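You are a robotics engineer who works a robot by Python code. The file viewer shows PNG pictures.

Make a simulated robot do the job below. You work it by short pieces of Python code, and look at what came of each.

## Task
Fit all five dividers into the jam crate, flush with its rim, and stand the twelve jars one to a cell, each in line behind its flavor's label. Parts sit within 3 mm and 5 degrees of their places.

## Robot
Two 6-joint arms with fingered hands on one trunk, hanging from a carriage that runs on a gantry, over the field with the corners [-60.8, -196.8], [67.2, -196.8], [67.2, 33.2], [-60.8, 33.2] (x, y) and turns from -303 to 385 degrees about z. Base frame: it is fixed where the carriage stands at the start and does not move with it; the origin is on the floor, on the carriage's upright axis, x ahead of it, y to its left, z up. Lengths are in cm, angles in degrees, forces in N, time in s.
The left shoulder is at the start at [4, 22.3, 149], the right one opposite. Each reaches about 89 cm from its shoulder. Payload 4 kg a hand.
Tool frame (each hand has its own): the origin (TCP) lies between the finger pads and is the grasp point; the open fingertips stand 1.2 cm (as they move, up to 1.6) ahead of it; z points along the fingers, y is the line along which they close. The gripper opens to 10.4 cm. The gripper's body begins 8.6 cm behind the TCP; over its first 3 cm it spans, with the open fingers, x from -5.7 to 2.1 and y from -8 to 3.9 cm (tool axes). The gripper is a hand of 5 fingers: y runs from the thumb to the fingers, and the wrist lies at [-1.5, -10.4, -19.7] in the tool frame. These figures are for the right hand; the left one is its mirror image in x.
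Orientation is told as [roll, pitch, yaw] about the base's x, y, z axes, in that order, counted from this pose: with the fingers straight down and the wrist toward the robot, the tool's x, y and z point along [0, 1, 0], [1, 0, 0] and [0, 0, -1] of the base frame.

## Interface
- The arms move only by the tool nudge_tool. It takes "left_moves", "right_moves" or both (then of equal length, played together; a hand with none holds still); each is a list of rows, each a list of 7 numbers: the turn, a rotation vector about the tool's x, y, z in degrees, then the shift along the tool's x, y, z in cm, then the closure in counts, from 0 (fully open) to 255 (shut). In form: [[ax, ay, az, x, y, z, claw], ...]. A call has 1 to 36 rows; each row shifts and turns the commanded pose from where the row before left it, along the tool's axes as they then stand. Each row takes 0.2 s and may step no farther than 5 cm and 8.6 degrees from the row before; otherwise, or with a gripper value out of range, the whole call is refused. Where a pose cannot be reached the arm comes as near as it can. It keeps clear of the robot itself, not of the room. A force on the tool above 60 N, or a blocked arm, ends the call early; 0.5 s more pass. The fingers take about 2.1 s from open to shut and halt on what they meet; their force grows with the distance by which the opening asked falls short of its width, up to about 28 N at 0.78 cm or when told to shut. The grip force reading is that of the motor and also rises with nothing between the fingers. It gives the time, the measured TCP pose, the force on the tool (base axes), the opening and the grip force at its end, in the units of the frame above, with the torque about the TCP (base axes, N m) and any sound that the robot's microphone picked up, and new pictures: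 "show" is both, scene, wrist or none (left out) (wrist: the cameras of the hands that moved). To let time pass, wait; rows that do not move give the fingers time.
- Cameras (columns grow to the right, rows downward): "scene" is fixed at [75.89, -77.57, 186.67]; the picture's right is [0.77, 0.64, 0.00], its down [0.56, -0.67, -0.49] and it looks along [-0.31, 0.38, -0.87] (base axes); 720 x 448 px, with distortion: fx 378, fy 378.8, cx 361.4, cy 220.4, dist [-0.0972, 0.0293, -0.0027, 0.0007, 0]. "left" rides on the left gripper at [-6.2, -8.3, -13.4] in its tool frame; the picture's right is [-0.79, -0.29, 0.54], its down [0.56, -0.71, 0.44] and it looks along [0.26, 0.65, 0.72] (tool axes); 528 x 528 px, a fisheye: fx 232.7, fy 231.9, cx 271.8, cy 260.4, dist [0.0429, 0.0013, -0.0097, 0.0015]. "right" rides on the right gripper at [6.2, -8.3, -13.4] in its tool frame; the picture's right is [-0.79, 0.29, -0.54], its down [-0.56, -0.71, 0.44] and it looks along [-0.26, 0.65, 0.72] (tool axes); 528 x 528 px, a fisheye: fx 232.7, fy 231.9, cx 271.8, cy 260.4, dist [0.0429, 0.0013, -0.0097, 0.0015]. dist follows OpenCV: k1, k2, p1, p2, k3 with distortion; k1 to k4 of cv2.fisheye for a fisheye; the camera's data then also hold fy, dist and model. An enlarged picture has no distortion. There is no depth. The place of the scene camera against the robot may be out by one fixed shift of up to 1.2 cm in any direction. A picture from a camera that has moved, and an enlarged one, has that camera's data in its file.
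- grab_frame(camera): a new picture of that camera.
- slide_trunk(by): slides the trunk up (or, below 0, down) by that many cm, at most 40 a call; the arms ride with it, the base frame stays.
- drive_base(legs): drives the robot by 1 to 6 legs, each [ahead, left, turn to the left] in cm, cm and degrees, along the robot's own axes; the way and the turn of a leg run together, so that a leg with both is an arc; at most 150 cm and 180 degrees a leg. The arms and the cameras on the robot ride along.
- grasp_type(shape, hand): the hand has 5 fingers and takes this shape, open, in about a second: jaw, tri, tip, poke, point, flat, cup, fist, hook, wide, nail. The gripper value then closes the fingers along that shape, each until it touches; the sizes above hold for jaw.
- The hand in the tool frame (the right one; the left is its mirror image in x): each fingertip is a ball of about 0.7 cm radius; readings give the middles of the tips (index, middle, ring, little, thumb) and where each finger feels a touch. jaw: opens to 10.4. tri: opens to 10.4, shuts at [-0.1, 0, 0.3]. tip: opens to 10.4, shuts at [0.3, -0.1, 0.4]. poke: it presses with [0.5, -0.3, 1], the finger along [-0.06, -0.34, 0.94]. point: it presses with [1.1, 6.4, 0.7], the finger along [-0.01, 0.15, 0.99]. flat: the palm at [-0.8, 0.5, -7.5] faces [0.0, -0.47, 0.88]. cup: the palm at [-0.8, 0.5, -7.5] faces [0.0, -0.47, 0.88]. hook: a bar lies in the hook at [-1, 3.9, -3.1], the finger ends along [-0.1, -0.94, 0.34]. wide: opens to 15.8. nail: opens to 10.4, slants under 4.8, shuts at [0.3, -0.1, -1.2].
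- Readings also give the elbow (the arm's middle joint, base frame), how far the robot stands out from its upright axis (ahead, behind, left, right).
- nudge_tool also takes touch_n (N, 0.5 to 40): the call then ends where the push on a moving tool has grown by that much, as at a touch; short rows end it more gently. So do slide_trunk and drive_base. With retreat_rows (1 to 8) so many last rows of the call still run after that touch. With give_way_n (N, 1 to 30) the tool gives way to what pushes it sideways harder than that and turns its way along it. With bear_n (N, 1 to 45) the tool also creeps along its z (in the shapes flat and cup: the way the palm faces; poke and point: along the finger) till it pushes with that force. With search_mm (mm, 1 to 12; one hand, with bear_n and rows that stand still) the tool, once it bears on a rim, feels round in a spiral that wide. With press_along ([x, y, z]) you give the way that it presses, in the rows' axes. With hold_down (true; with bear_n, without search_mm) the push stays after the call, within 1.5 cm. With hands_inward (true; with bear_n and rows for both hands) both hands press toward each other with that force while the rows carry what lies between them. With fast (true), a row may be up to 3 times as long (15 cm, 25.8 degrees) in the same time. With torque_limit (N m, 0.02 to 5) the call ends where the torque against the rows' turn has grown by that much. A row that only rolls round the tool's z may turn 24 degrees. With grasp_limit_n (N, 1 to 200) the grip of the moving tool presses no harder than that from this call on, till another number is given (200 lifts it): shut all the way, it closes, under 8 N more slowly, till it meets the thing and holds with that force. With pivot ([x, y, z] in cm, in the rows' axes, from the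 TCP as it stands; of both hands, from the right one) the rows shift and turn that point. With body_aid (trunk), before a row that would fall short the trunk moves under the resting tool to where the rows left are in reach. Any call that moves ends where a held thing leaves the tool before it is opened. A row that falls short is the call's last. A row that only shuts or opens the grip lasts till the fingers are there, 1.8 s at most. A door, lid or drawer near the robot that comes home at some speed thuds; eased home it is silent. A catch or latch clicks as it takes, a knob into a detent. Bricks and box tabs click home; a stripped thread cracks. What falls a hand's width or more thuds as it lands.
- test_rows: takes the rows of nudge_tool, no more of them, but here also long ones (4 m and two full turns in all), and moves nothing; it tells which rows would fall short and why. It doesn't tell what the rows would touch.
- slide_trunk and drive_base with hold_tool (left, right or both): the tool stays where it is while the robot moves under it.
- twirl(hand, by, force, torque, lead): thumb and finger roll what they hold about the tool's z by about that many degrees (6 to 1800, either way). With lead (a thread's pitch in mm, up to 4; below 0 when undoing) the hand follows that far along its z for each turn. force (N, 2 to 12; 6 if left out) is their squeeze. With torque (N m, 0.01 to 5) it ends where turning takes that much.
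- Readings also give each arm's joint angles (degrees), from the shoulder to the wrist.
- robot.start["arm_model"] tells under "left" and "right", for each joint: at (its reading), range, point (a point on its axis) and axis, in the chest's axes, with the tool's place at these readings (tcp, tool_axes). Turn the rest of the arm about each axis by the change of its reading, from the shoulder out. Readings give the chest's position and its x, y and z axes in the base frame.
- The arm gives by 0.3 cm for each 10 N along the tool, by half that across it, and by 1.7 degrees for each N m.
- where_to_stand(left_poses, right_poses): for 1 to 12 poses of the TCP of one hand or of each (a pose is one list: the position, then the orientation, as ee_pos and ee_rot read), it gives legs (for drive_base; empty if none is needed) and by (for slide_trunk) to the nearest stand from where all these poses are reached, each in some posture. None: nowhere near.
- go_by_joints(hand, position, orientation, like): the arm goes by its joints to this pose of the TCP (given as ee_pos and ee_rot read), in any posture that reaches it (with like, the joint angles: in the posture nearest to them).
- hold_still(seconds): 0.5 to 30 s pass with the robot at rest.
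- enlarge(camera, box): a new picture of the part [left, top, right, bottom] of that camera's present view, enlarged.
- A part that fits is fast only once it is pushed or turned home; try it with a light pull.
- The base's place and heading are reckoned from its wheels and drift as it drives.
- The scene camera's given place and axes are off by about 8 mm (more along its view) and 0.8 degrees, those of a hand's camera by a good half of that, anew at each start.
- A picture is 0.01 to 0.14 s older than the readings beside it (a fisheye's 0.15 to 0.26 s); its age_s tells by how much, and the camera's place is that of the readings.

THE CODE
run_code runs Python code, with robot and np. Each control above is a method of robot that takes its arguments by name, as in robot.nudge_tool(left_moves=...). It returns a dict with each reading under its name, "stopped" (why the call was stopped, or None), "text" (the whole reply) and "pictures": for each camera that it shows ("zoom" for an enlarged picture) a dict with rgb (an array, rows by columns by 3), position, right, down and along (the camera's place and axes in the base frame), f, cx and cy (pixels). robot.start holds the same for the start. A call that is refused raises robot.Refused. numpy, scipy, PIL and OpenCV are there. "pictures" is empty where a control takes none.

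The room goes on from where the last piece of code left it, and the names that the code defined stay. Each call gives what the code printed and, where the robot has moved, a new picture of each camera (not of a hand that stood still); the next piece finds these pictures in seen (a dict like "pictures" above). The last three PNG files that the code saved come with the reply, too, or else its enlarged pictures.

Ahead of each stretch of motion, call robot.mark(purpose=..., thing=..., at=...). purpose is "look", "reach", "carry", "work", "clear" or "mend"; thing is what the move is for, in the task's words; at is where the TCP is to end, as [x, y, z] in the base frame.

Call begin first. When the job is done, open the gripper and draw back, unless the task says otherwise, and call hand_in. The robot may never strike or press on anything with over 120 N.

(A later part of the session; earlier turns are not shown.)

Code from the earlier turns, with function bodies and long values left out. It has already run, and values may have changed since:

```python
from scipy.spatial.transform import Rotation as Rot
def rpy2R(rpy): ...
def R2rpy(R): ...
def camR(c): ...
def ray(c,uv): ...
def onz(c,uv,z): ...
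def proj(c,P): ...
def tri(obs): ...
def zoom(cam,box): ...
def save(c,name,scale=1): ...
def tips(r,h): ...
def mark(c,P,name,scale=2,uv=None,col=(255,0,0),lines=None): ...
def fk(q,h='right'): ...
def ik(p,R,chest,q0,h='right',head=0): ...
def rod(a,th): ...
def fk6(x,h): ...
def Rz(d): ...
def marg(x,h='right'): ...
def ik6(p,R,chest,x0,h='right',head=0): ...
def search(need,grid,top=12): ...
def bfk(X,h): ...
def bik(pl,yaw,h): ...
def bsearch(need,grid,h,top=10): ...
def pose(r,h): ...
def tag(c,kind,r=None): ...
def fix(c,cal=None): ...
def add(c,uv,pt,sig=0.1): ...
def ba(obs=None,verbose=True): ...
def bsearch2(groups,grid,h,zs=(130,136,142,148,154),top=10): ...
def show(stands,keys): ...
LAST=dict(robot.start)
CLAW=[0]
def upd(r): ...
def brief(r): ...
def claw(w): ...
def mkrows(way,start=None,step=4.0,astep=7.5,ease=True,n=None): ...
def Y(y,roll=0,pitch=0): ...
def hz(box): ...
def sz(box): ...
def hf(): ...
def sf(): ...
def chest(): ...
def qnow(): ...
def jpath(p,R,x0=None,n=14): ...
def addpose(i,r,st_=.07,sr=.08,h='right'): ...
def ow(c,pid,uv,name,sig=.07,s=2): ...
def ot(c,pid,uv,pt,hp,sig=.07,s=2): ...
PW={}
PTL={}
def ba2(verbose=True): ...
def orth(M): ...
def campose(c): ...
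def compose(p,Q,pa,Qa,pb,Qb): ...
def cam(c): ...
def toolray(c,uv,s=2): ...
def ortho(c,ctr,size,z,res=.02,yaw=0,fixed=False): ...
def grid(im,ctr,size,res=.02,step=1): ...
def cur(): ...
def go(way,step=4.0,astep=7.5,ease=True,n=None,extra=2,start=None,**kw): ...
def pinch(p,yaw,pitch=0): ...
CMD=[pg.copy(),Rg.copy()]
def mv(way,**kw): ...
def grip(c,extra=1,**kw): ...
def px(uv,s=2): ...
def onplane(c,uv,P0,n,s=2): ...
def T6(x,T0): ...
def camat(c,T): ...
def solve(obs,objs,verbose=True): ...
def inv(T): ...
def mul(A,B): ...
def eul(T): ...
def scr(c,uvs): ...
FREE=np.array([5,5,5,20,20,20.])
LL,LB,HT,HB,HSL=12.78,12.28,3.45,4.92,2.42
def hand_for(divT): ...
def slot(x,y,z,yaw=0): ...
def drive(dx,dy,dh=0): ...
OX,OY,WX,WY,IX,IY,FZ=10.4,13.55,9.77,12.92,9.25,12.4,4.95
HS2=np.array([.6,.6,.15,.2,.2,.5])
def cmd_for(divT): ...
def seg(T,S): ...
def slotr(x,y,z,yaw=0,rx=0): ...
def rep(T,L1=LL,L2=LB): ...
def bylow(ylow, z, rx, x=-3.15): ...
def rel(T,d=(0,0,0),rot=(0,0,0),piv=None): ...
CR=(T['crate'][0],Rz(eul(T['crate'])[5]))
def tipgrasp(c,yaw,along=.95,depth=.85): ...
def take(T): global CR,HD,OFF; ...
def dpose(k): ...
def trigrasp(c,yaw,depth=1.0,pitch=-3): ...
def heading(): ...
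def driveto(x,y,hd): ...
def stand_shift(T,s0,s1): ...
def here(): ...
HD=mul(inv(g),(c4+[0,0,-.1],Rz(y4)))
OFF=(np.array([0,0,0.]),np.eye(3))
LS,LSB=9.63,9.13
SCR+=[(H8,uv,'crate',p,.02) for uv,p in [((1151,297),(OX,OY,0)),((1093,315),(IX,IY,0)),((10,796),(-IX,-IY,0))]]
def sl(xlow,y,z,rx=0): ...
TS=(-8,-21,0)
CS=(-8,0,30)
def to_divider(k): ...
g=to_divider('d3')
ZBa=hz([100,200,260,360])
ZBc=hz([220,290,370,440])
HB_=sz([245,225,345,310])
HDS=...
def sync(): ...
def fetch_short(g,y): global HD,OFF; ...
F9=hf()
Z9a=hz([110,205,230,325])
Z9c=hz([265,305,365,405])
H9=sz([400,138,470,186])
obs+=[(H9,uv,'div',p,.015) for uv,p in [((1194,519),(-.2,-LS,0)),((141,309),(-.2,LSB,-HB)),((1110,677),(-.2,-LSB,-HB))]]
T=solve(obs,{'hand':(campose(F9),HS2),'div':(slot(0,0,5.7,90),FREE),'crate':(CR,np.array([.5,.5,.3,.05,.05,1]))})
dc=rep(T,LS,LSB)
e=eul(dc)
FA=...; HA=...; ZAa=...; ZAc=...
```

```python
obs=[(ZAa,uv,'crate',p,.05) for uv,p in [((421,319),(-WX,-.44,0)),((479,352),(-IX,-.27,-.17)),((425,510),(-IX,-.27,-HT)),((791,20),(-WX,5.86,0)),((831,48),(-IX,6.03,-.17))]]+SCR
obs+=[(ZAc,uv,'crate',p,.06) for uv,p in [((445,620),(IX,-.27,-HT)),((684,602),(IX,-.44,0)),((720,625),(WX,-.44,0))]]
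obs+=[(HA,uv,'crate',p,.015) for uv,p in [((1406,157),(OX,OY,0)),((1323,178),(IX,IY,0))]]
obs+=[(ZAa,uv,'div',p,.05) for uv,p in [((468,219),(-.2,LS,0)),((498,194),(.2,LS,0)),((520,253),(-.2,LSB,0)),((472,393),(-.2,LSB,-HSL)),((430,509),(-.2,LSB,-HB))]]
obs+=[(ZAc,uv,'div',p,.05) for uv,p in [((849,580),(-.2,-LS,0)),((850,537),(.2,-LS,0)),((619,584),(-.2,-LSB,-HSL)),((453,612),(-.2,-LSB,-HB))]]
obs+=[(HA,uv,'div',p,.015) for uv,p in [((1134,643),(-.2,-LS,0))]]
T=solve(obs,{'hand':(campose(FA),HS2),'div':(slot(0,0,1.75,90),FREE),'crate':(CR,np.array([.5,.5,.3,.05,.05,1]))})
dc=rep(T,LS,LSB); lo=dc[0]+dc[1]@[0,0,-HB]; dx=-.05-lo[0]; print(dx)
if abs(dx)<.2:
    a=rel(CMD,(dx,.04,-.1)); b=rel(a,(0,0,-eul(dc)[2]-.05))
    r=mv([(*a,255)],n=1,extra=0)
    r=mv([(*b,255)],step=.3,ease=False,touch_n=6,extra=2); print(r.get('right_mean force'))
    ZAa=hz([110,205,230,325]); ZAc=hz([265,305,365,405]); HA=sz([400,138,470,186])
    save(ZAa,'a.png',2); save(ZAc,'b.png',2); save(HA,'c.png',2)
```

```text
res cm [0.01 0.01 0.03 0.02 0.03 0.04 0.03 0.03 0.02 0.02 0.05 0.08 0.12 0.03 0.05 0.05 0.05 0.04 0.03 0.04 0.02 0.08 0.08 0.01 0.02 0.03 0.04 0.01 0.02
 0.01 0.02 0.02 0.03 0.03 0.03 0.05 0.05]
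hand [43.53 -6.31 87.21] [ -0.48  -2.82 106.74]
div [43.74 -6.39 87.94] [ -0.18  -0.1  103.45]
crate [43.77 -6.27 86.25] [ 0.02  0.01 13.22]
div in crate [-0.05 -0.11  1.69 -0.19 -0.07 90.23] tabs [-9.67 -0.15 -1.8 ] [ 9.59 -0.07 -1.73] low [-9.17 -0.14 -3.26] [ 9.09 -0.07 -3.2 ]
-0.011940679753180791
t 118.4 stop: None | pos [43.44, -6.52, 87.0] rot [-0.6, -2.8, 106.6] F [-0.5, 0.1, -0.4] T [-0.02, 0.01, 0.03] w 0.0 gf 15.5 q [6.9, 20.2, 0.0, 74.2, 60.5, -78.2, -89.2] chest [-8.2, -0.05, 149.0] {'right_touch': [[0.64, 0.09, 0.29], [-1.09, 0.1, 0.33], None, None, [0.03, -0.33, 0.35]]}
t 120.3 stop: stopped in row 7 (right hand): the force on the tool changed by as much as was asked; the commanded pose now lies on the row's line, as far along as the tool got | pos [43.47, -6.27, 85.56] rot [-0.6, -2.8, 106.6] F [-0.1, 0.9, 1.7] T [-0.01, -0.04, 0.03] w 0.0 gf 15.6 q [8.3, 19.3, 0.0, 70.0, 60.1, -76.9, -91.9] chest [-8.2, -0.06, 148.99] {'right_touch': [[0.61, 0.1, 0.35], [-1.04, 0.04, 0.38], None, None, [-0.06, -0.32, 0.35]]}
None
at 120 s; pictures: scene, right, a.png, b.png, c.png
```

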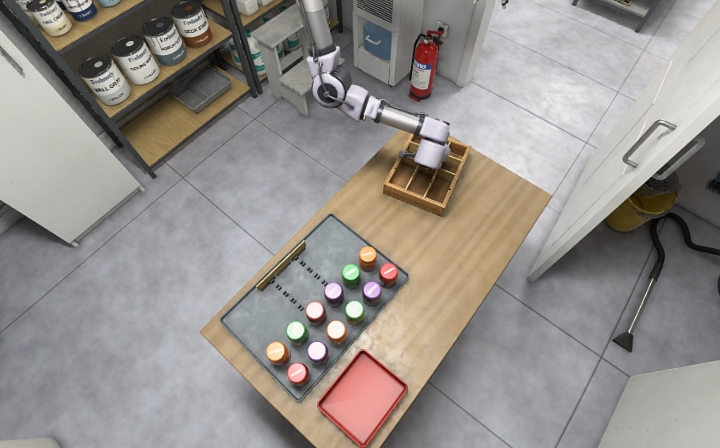

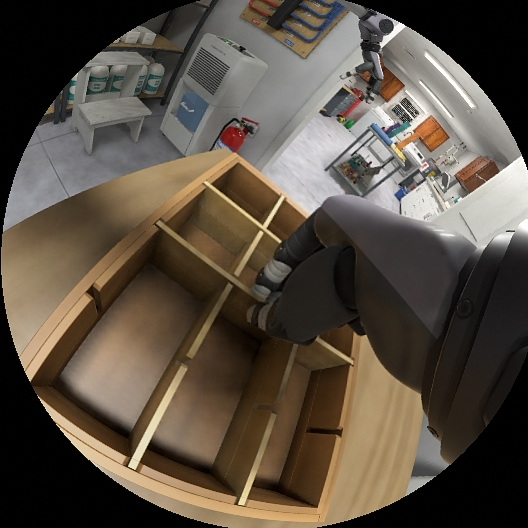

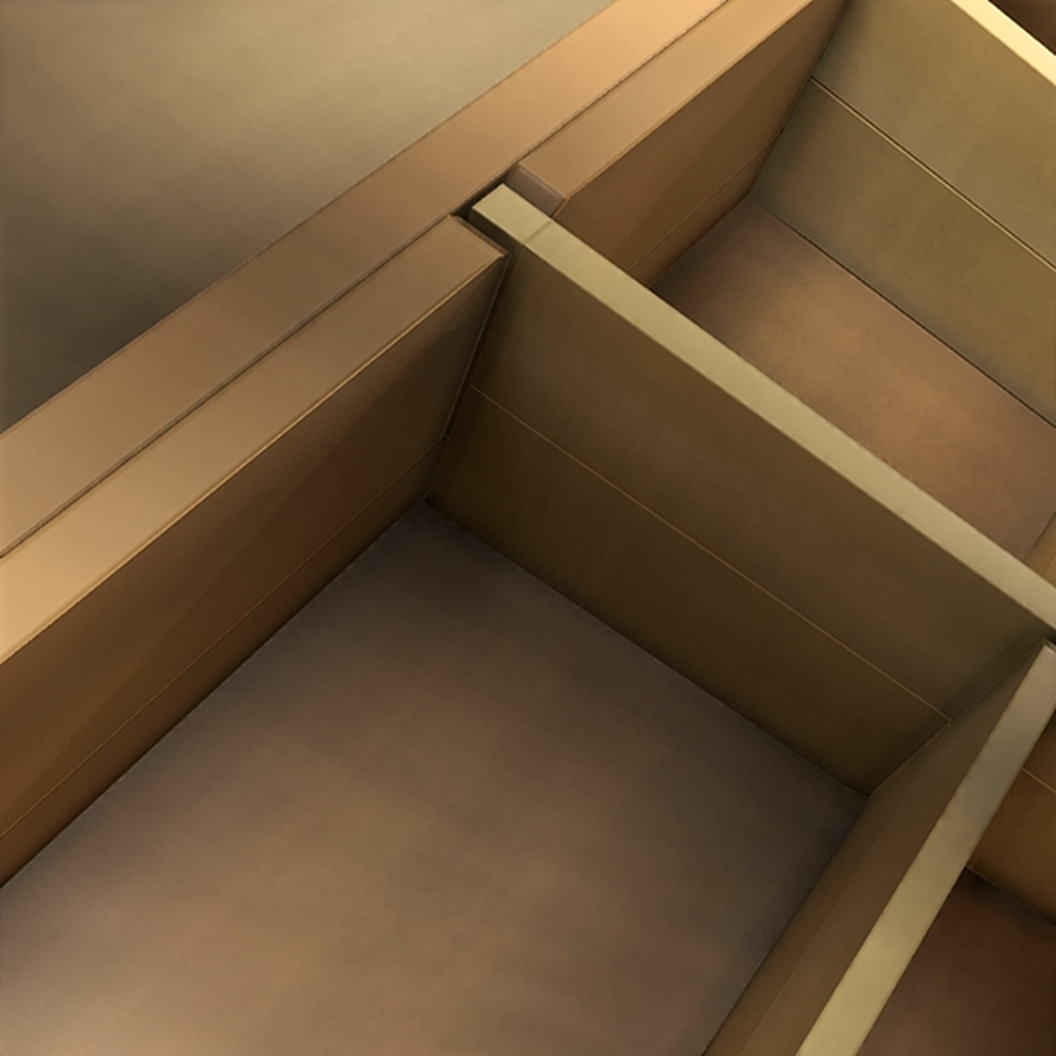

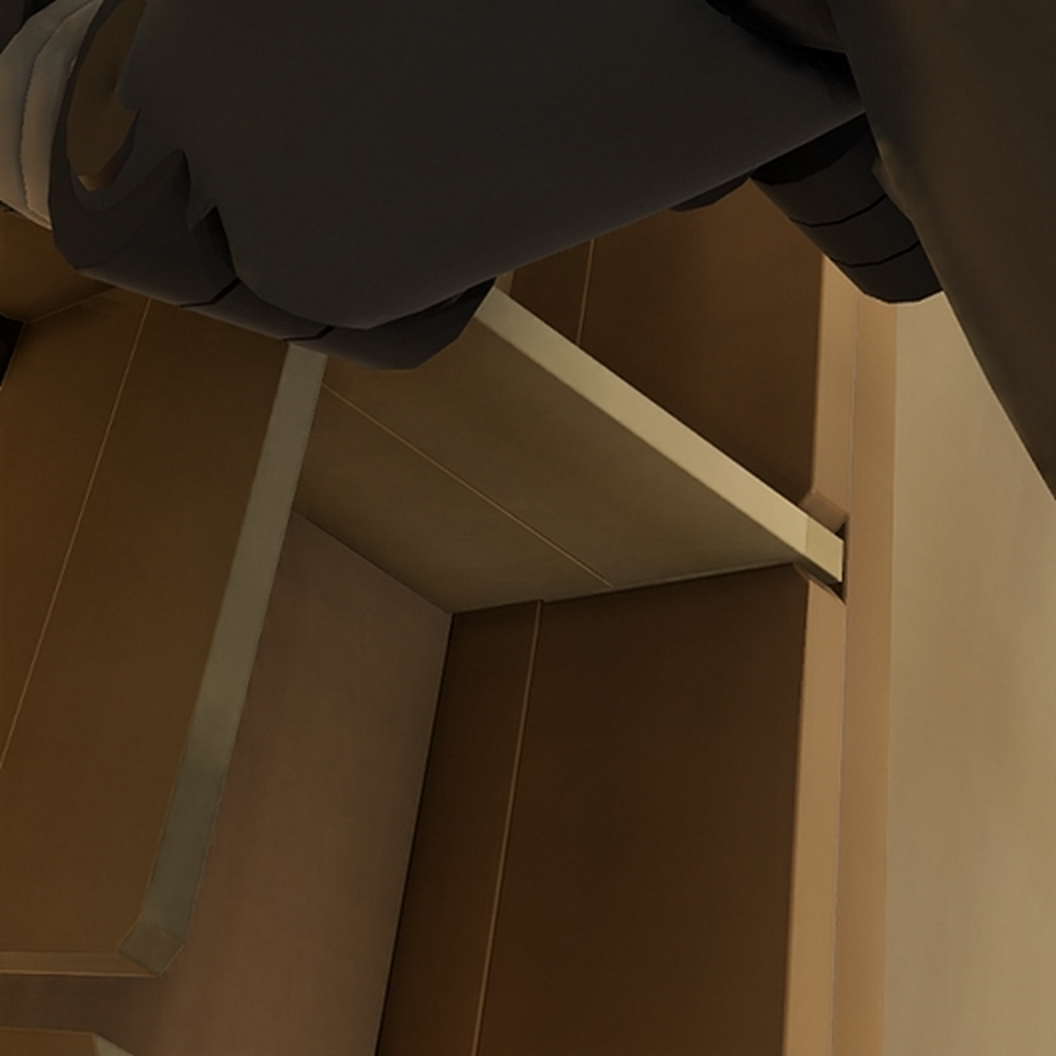

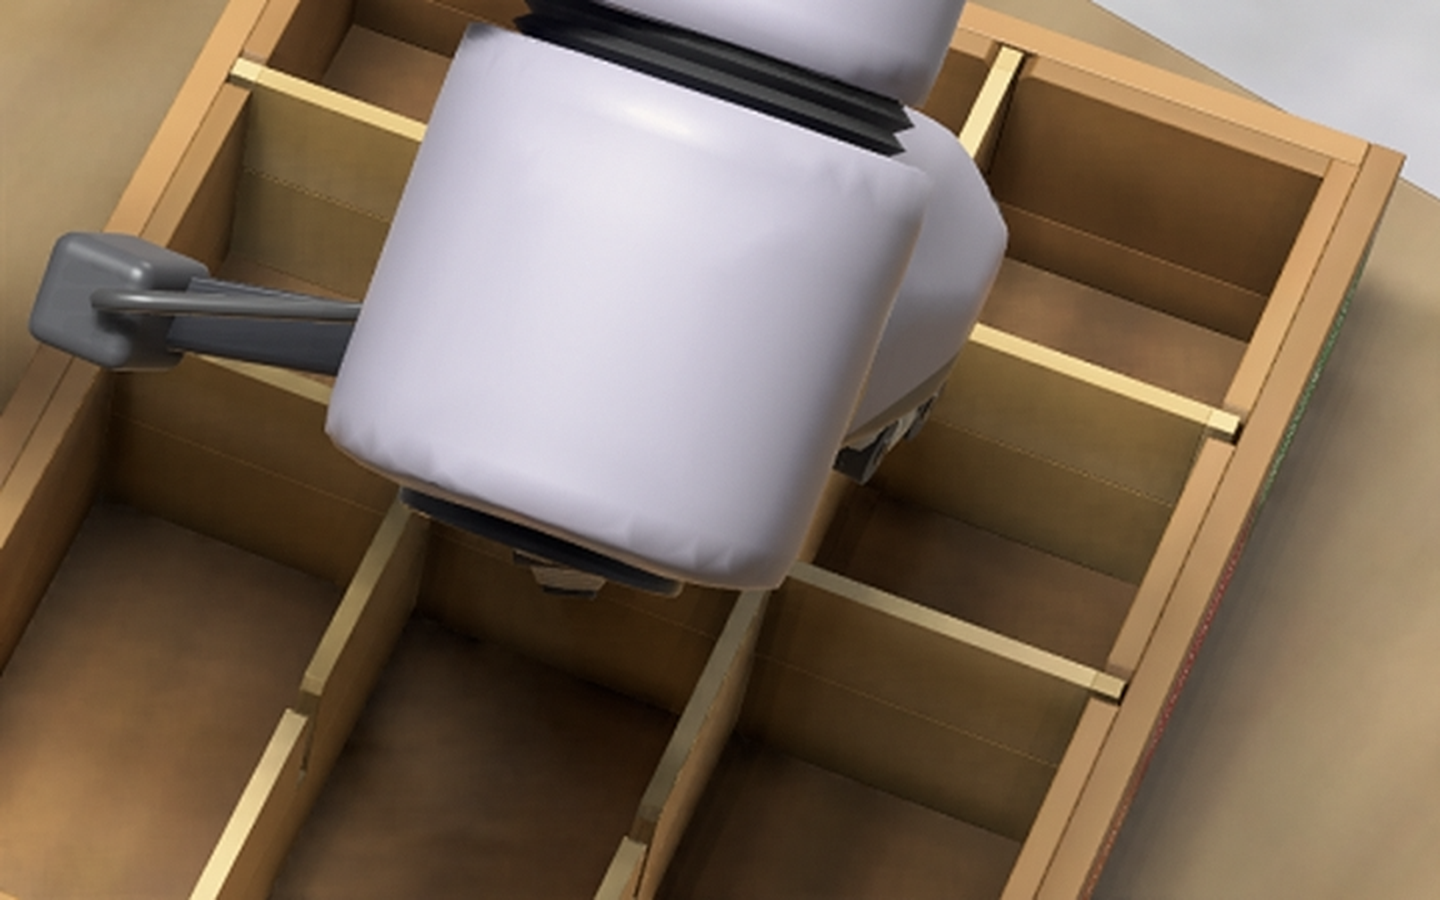

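```python
g=to_divider('d1')
FB=hf(); ZBa=hz([100,200,260,360]); HB_=sz([235,215,335,300])
mark(cam(ZBa),[PW['d1p']],'a.png',lines=[(PW['d1m'],PW['d1p'])]); mark(cam(HB_),[LAST['right_ee_pos']+rpy2R(LAST['right_ee_rot'])@PTL['scr%d'%j] for j in range(4)]+[PW['d1m'],PW['d1p']],'c.png')
```

```text
t 121.8 stop: None | pos [43.47, -6.28, 85.52] rot [-0.6, -2.8, 106.6] F [-0.5, 0.3, 0.3] T [-0.02, -0.02, -0.01] w 1.72 gf 0.1 q [8.3, 19.3, 0.0, 69.9, 60.1, -76.8, -91.9] chest [-8.2, -0.06, 149.0] {}
t 124.9 stop: None | pos [45.59, -16.5, 93.48] rot [0.2, -3.0, 28.1] F [0.8, -0.1, -0.6] T [-0.03, 0.01, 0.0] w 1.72 gf 0.0 q [-21.4, 27.5, 0.0, 103.6, 17.8, -41.3, 12.7] chest [-8.2, -0.06, 149.0] {}
t 127.1 stop: None | pos [29.67, -62.12, 93.58] rot [0.1, -3.0, -2.4] F [0.9, -0.3, 0.3] T [-0.01, 0.02, 0.01] w 1.72 gf 0.0 q [-21.4, 27.5, 0.0, 103.6, 17.8, -41.3, 12.5] chest [-8.21, -20.75, 149.04] {}
cmd [ 29.68 -62.15  93.68] [-0.01 -3.   -2.5 ]
t 129.1 stop: None | pos [30.09, -61.98, 88.94] rot [0.1, -3.1, -1.8] F [-0.4, 0.0, -0.4] T [0.0, -0.03, 0.02] w 1.72 gf 0.1 q [-17.4, 22.9, 0.0, 93.9, 19.4, -36.3, 5.0] chest [-8.21, -20.79, 149.04] {}
at 129 s; pictures: scene, right, left, a.png, c.png
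```

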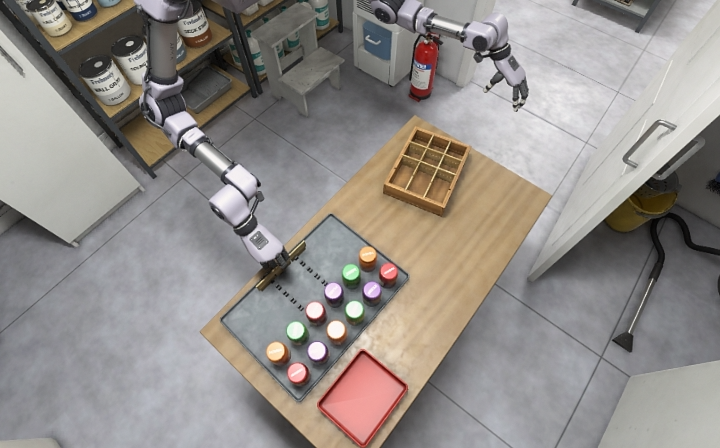

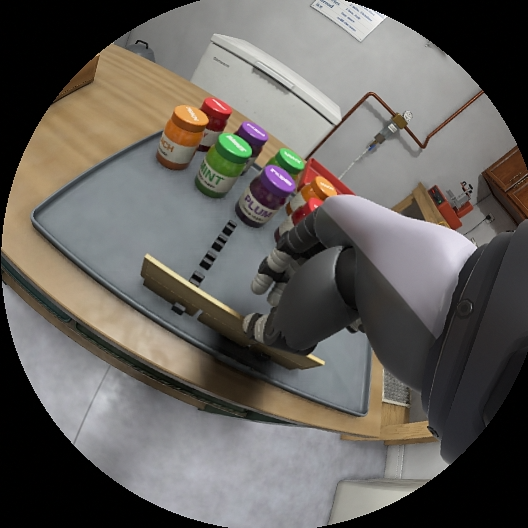

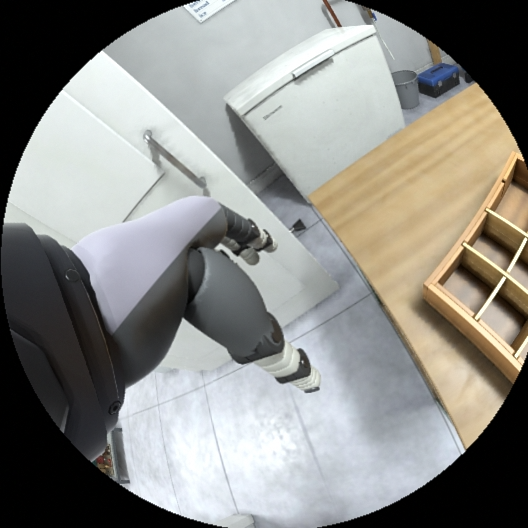

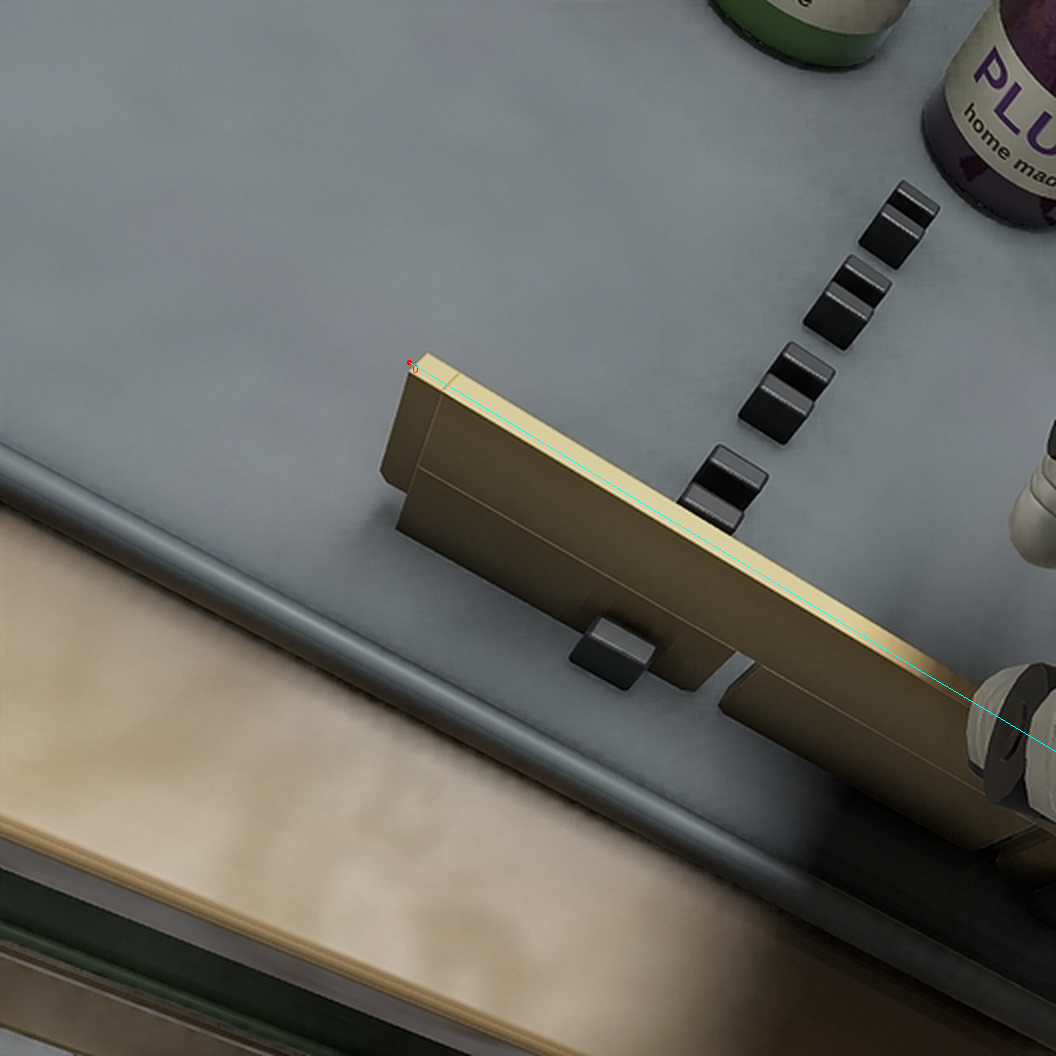

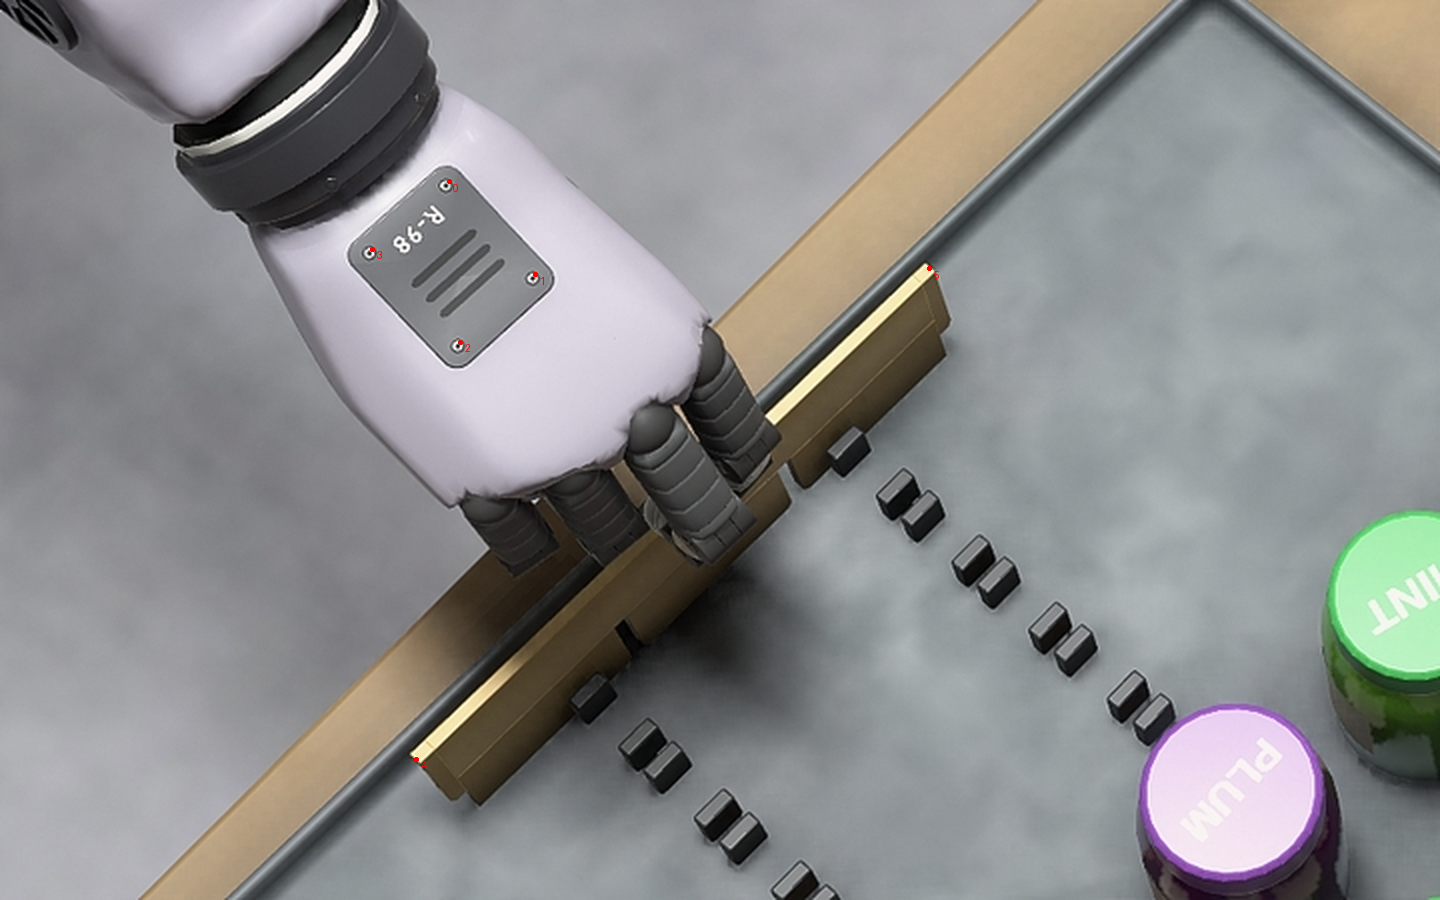

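```python
r=fetch_short(g,-6.3)
F9=hf(); Z9a=hz([110,205,230,325]); Z9c=hz([265,305,365,405]); H9=sz([388,150,462,200])
save(Z9a,'a.png',2); save(Z9c,'b.png',2); save(H9,'c.png',2)
```

```text
t 131.1 stop: None | pos [30.23, -62.24, 85.08] rot [0.2, -3.0, -2.3] F [0.0, -0.7, -0.3] T [0.03, -0.01, 0.03] w 1.72 gf 0.1 q [-14.2, 20.2, 0.0, 85.1, 20.7, -31.2, 0.3] chest [-8.22, -20.79, 149.04] {}
t 132.6 stop: None | pos [30.18, -62.24, 85.05] rot [0.2, -3.0, -2.3] F [-0.2, -0.3, 0.0] T [-0.02, -0.02, -0.01] w 0.17 gf 15.9 q [-14.3, 20.1, 0.0, 85.1, 20.7, -31.1, 0.3] chest [-8.22, -20.79, 149.04] {'right_touch': [[0.57, 0.2, 0.34], [-1.03, 0.2, 0.35], None, None, [0.03, -0.15, 0.3]]}
t 133.7 stop: None | pos [30.2, -62.21, 86.71] rot [0.2, -3.0, -2.3] F [0.0, 0.4, -0.5] T [-0.01, 0.02, -0.03] w 0.09 gf 15.9 q [-15.6, 21.3, 0.0, 88.7, 19.8, -33.3, 2.6] chest [-8.22, -20.79, 149.04] {'right_touch': [[0.64, 0.3, 0.27], [-0.97, 0.21, 0.25], None, None, [-0.02, -0.19, 0.32]]}
t 135.0 stop: None | pos [30.14, -62.12, 94.83] rot [0.1, -3.0, -2.3] F [0.2, -0.6, -0.2] T [0.0, -0.03, -0.01] w 0.14 gf 15.8 q [-21.2, 28.4, 0.0, 105.4, 17.9, -43.2, 13.6] chest [-8.22, -20.79, 149.04] {'right_touch': [[0.67, 0.28, 0.23], [-1.0, 0.17, 0.24], None, None, [0.05, -0.24, 0.32]]}
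t 137.1 stop: None | pos [46.13, -16.49, 94.6] rot [0.2, -3.1, 27.9] F [0.5, -0.6, -1.0] T [0.01, 0.0, 0.01] w 0.07 gf 15.8 q [-21.2, 28.4, 0.0, 105.4, 18.0, -43.2, 13.6] chest [-7.8, -0.11, 149.01] {'right_touch': [[0.6, 0.33, 0.29], [-1.11, 0.14, 0.35], None, None, [-0.03, -0.1, 0.31]]}
cmd [ 46.16 -16.49  94.64] [ 0.01 -3.   28.13]
t 141.0 stop: None | pos [45.09, -12.84, 91.33] rot [-0.3, -3.5, 105.8] F [0.0, 0.1, -0.5] T [0.0, -0.02, -0.03] w 0.02 gf 16.1 q [3.0, 31.3, 0.0, 80.6, 72.0, -79.9, -86.4] chest [-7.8, -0.07, 149.01] {'right_touch': [[0.61, 0.29, 0.33], [-1.02, 0.06, 0.32], None, None, [-0.09, -0.21, 0.34]]}
at 141 s; pictures: scene, right, left, a.png, b.png, c.png
```

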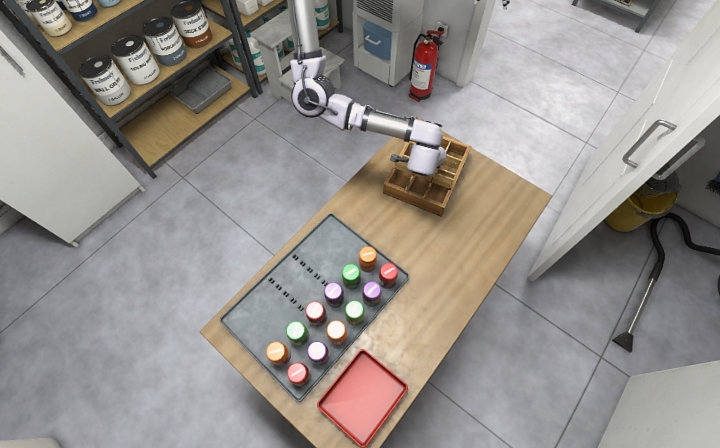

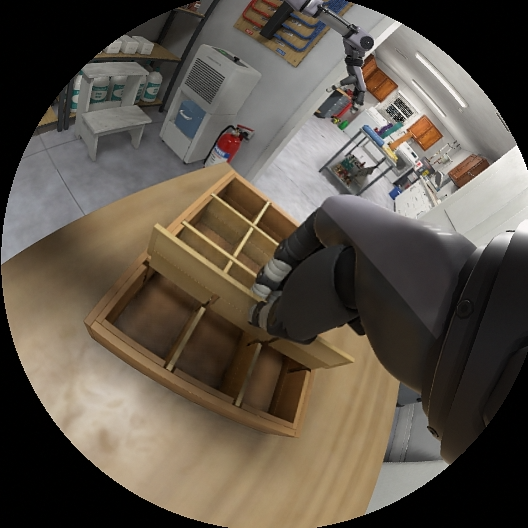

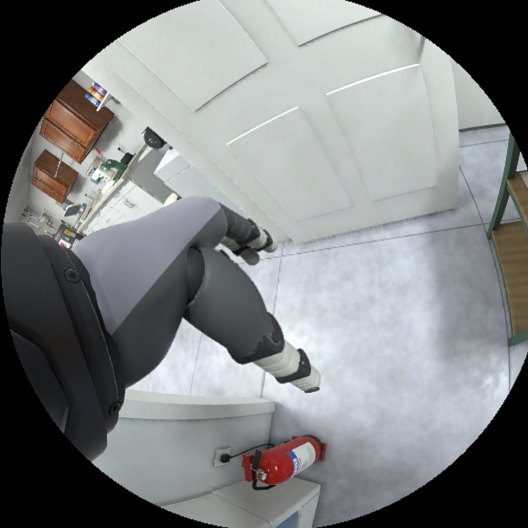

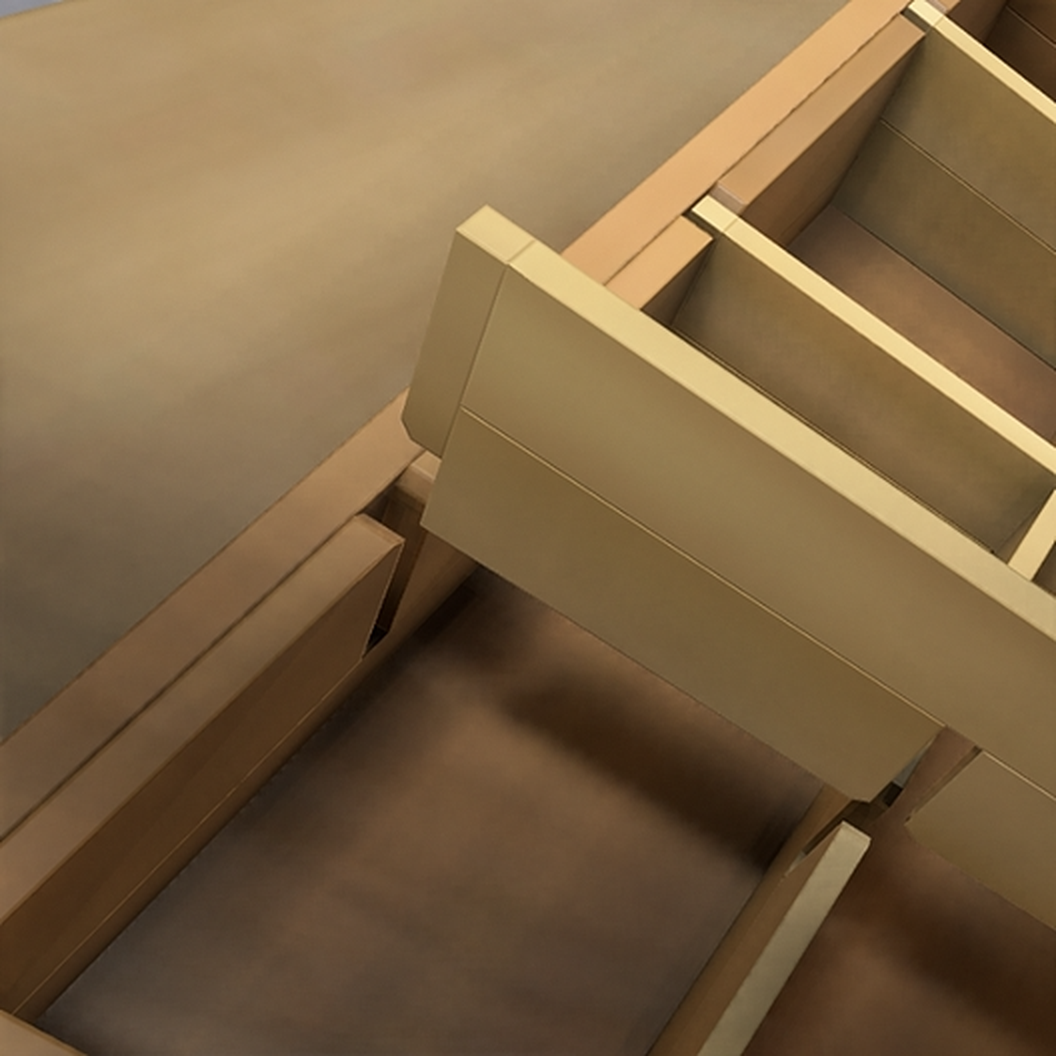

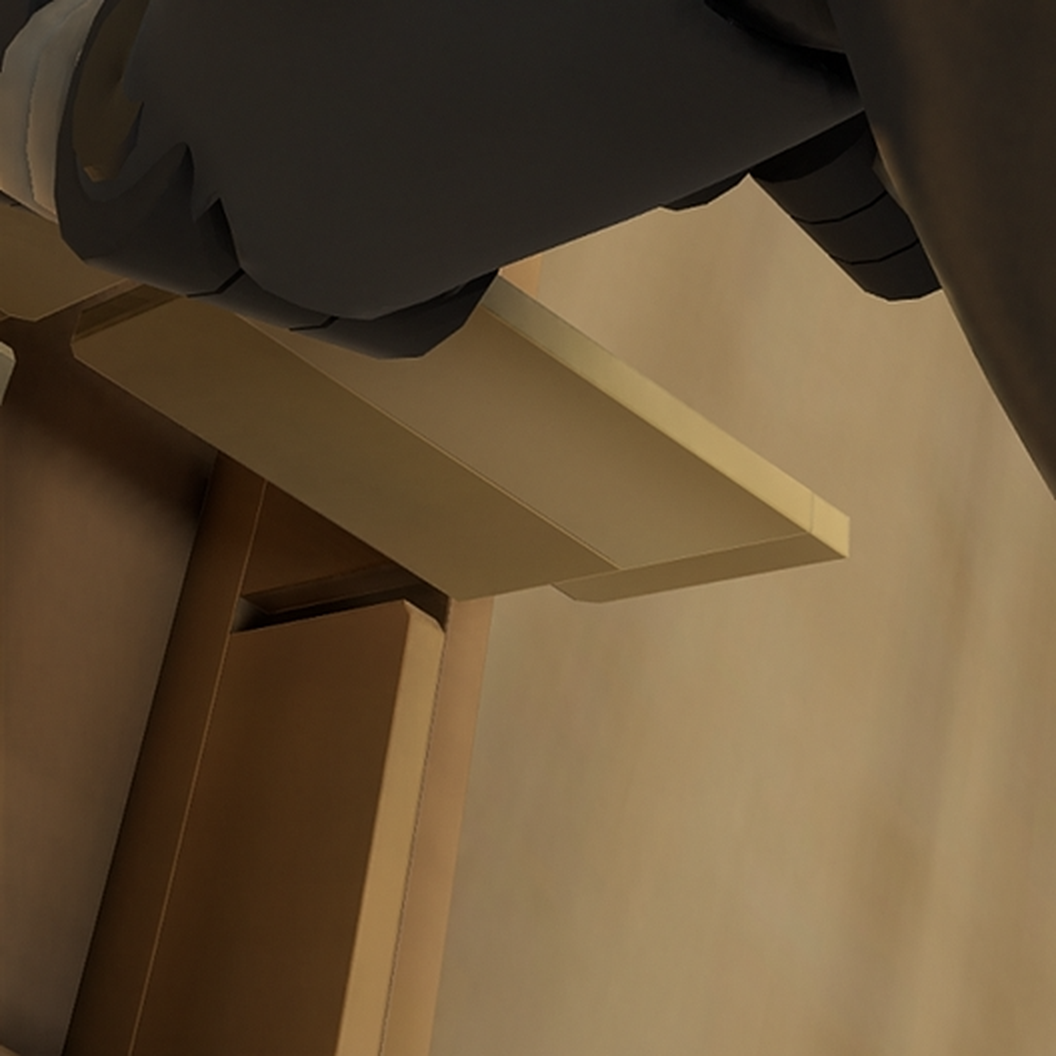

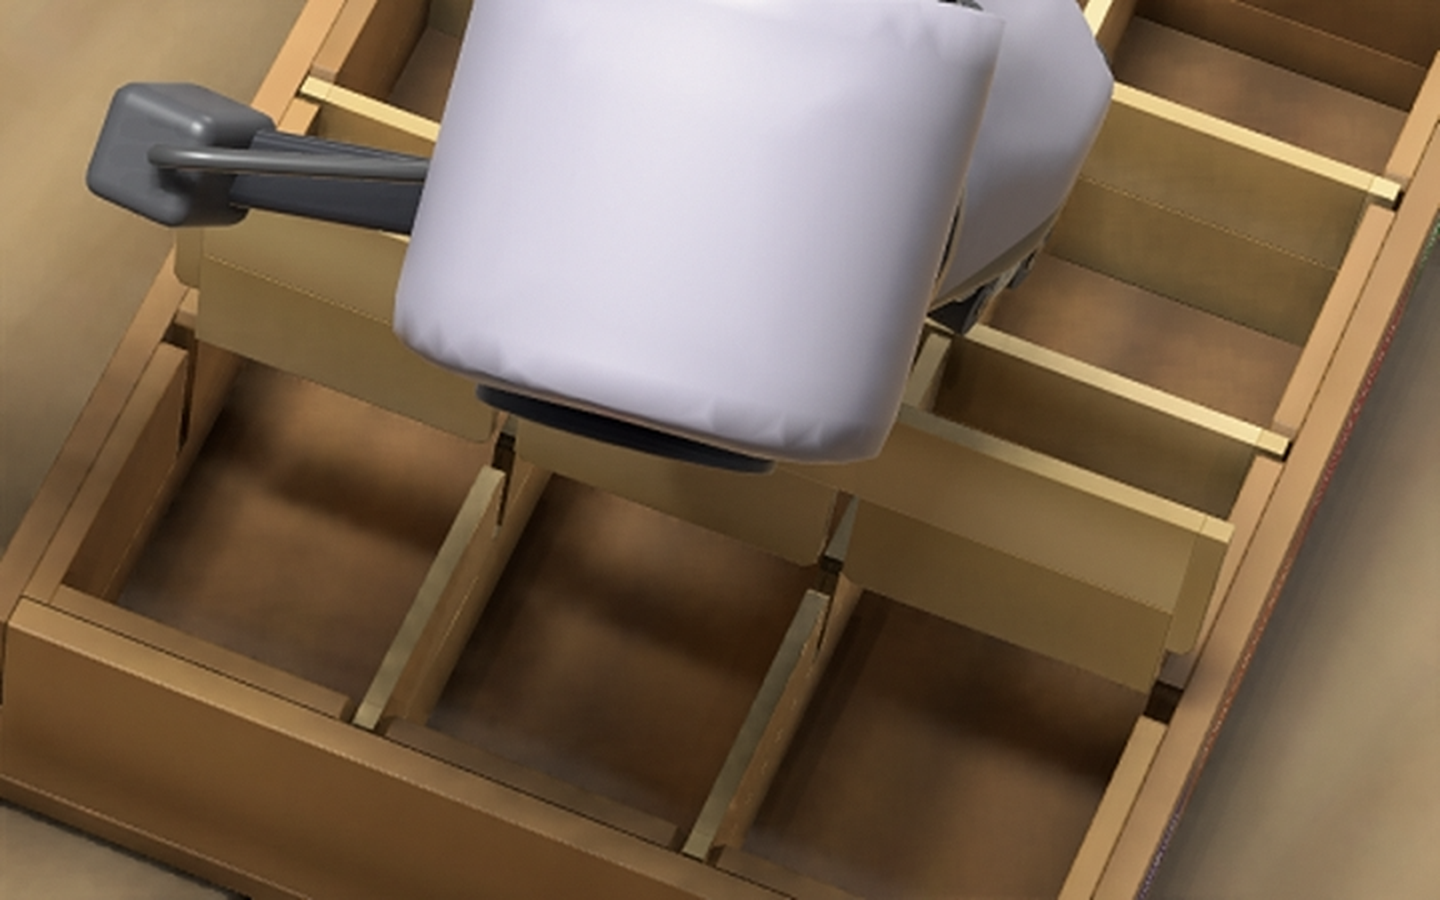

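```python
import inspect
obs=[]
def add(c,kind,lst,s):
    for uv,xyz in lst: obs.append((c,uv,kind,xyz,s))
add(Z9a,'crate',[((414,463),(-WX,-5.86,0)),((351,517),(-WX,-6.74,0)),((404,542),(-IX,-6.57,-.17)),((361,661),(-IX,-6.57,-HT)),((679,217),(-WX,-.44,0)),((713,238),(-IX,-.27,-.17))],.05)
add(Z9a,'div',[((457,231),(-.2,LS,0)),((487,205),(.2,LS,0)),((509,265),(-.2,LSB,0)),((462,407),(-.2,LSB,-HSL)),((441,458),(-.2,LSB,-HT)),((421,524),(-.2,LSB,-HB)),((961,737),(-.2,3.15,-HSL))],.05)
add(Z9c,'crate',[((241,596),(IX,-6.03,-HT)),((231,633),(IX,-6.57,-HT)),((411,613),(IX,-6.74,0)),((444,631),(WX,-6.74,0))],.05)
add(Z9c,'div',[((848,558),(-.2,-LS,0)),((849,517),(.2,-LS,0)),((621,570),(-.2,-LSB,-HSL)),((456,599),(-.2,-LSB,-HB))],.05)
add(H9,'div',[((1228,544),(-.2,-LS,0)),((195,338),(-.2,LSB,-HB)),((1148,694),(-.2,-LSB,-HB))],.015)
add(H9,'crate',[((61,584),(-IX,-IY,0))],.015)
obs+=SCR
y=-6.3
T=solve(obs,{'hand':(campose(F9),HS2),'div':(slot(0,y,5.7,90),FREE),'crate':(CR,np.array([.5,.5,.3,.05,.05,1]))})
dc=rep(T,LS,LSB)
```

```text
res cm [0.07 0.02 0.03 0.05 0.01 0.04 0.01 0.02 0.01 0.02 0.01 0.02 0.02 0.06 0.04 0.02 0.02 0.03 0.03 0.01 0.05 0.04 0.05 0.05 0.03 0.04 0.03 0.03 0.01
 0.02 0.05 0.08 0.12 0.03 0.06 0.04 0.05 0.04 0.03 0.04 0.01 0.08]
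hand [ 45.15 -12.68  91.38] [ -0.25  -4.02 105.79]
div [ 45.3  -12.71  92.01] [ -0.52  -0.33 103.18]
crate [43.77 -6.28 86.26] [ 0.    0.03 13.22]
div in crate [ 0.01 -6.61  5.75 -0.55 -0.32 89.96] tabs [-9.58 -6.58  2.21] [ 9.68 -6.6   2.39] low [-9.07 -6.58  0.74] [ 9.19 -6.59  0.92]
at 141 s; pictures: none, as the robot has not moved
```

```python
take(T)
robot.mark(purpose='work',thing='short divider',at=[float(v) for v in cmd_for(sl(-.05,y,-.1))[0]])
r=mv([(*cmd_for(sl(-.05,y,5.15)),255)],n=2,extra=0); brief(r)
r=mv([(*cmd_for(sl(-.05,y,1.75)),255)],step=.4,ease=False,touch_n=5,extra=3); brief(r)
F10=hf(); Z10a=hz([110,205,230,325]); Z10c=hz([265,305,365,405])
```

```text
t 141.8 stop: None | pos [45.02, -12.4, 90.72] rot [0.1, -3.4, 105.8] F [0.5, -0.5, 0.6] T [0.01, 0.0, 0.01] w 0.02 gf 15.8 q [3.7, 30.1, 0.0, 79.2, 70.8, -80.2, -86.9] chest [-7.8, -0.06, 149.01] {'right_touch': [[0.62, 0.19, 0.3], [-0.95, 0.12, 0.35], None, None, [-0.12, -0.26, 0.31]]}
t 141.8 stop: None | pos [45.02, -12.4, 90.72] rot [0.1, -3.4, 105.8] F [0.5, -0.5, 0.6] T [0.01, 0.0, 0.01] w 0.02 gf 15.8 q [3.7, 30.1, 0.0, 79.2, 70.8, -80.2, -86.9] chest [-7.8, -0.06, 149.01] {'right_touch': [[0.62, 0.19, 0.3], [-0.95, 0.12, 0.35], None, None, [-0.12, -0.26, 0.31]]}
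t 144.3 stop: None | pos [45.04, -12.43, 87.34] rot [0.1, -3.4, 105.8] F [-0.6, -0.4, 0.1] T [0.01, 0.0, -0.01] w 0.03 gf 16.6 q [6.9, 27.2, 0.0, 69.7, 68.7, -78.6, -93.5] chest [-7.8, -0.07, 149.01] {'right_touch': [[0.57, 0.19, 0.32], [-1.06, 0.17, 0.29], None, None, [0.0, -0.32, 0.32]]}
t 144.3 stop: None | pos [45.04, -12.43, 87.34] rot [0.1, -3.4, 105.8] F [-0.6, -0.4, 0.1] T [0.01, 0.0, -0.01] w 0.03 gf 16.6 q [6.9, 27.2, 0.0, 69.7, 68.7, -78.6, -93.5] chest [-7.8, -0.07, 149.01] {'right_touch': [[0.57, 0.19, 0.32], [-1.06, 0.17, 0.29], None, None, [0.0, -0.32, 0.32]]}
at 144 s; pictures: scene, right, 300_zoom.png, 301_zoom.png
```

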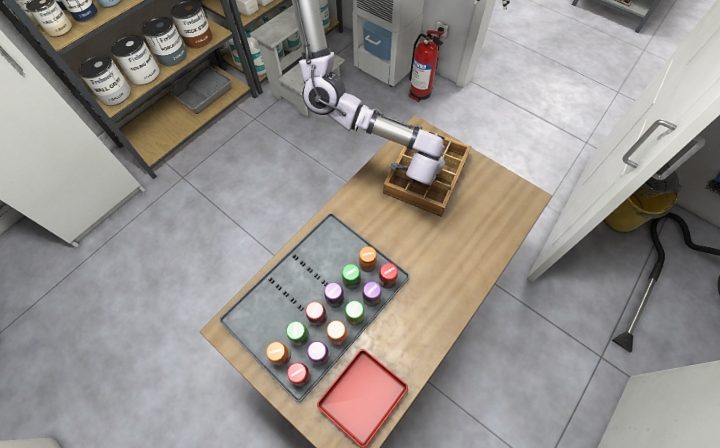

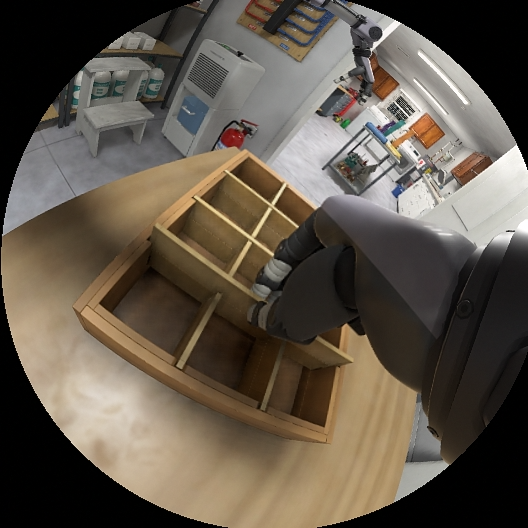

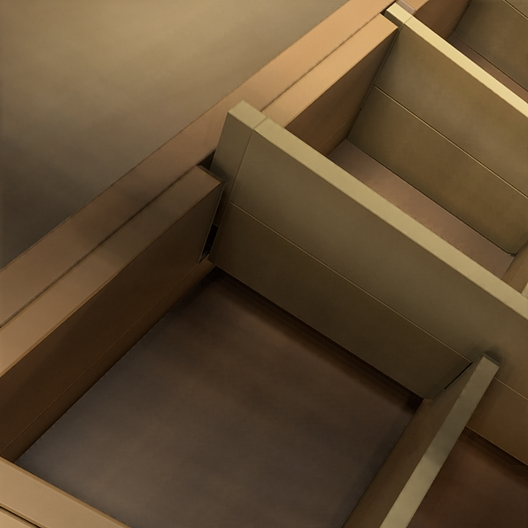

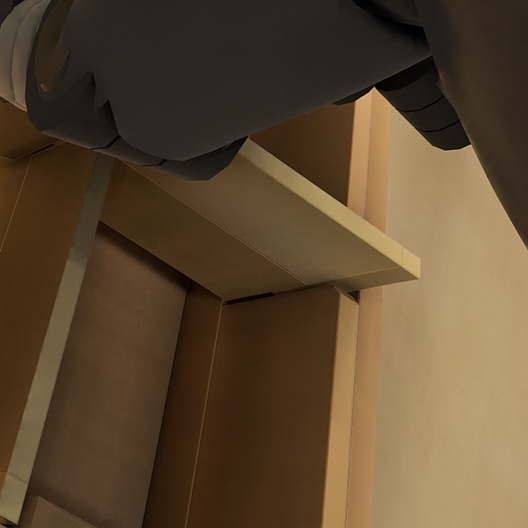

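```python
print(HT,HB,HSL,LS,LSB,IX,WX)
save(Z10a,'a.png',2); save(Z10c,'c.png',2)
H10=sz([375,150,455,215]); save(H10,'h.png',2)
```

```text
3.45 4.92 2.42 9.63 9.13 9.25 9.77
at 144 s; pictures: a.png, c.png, h.png
```

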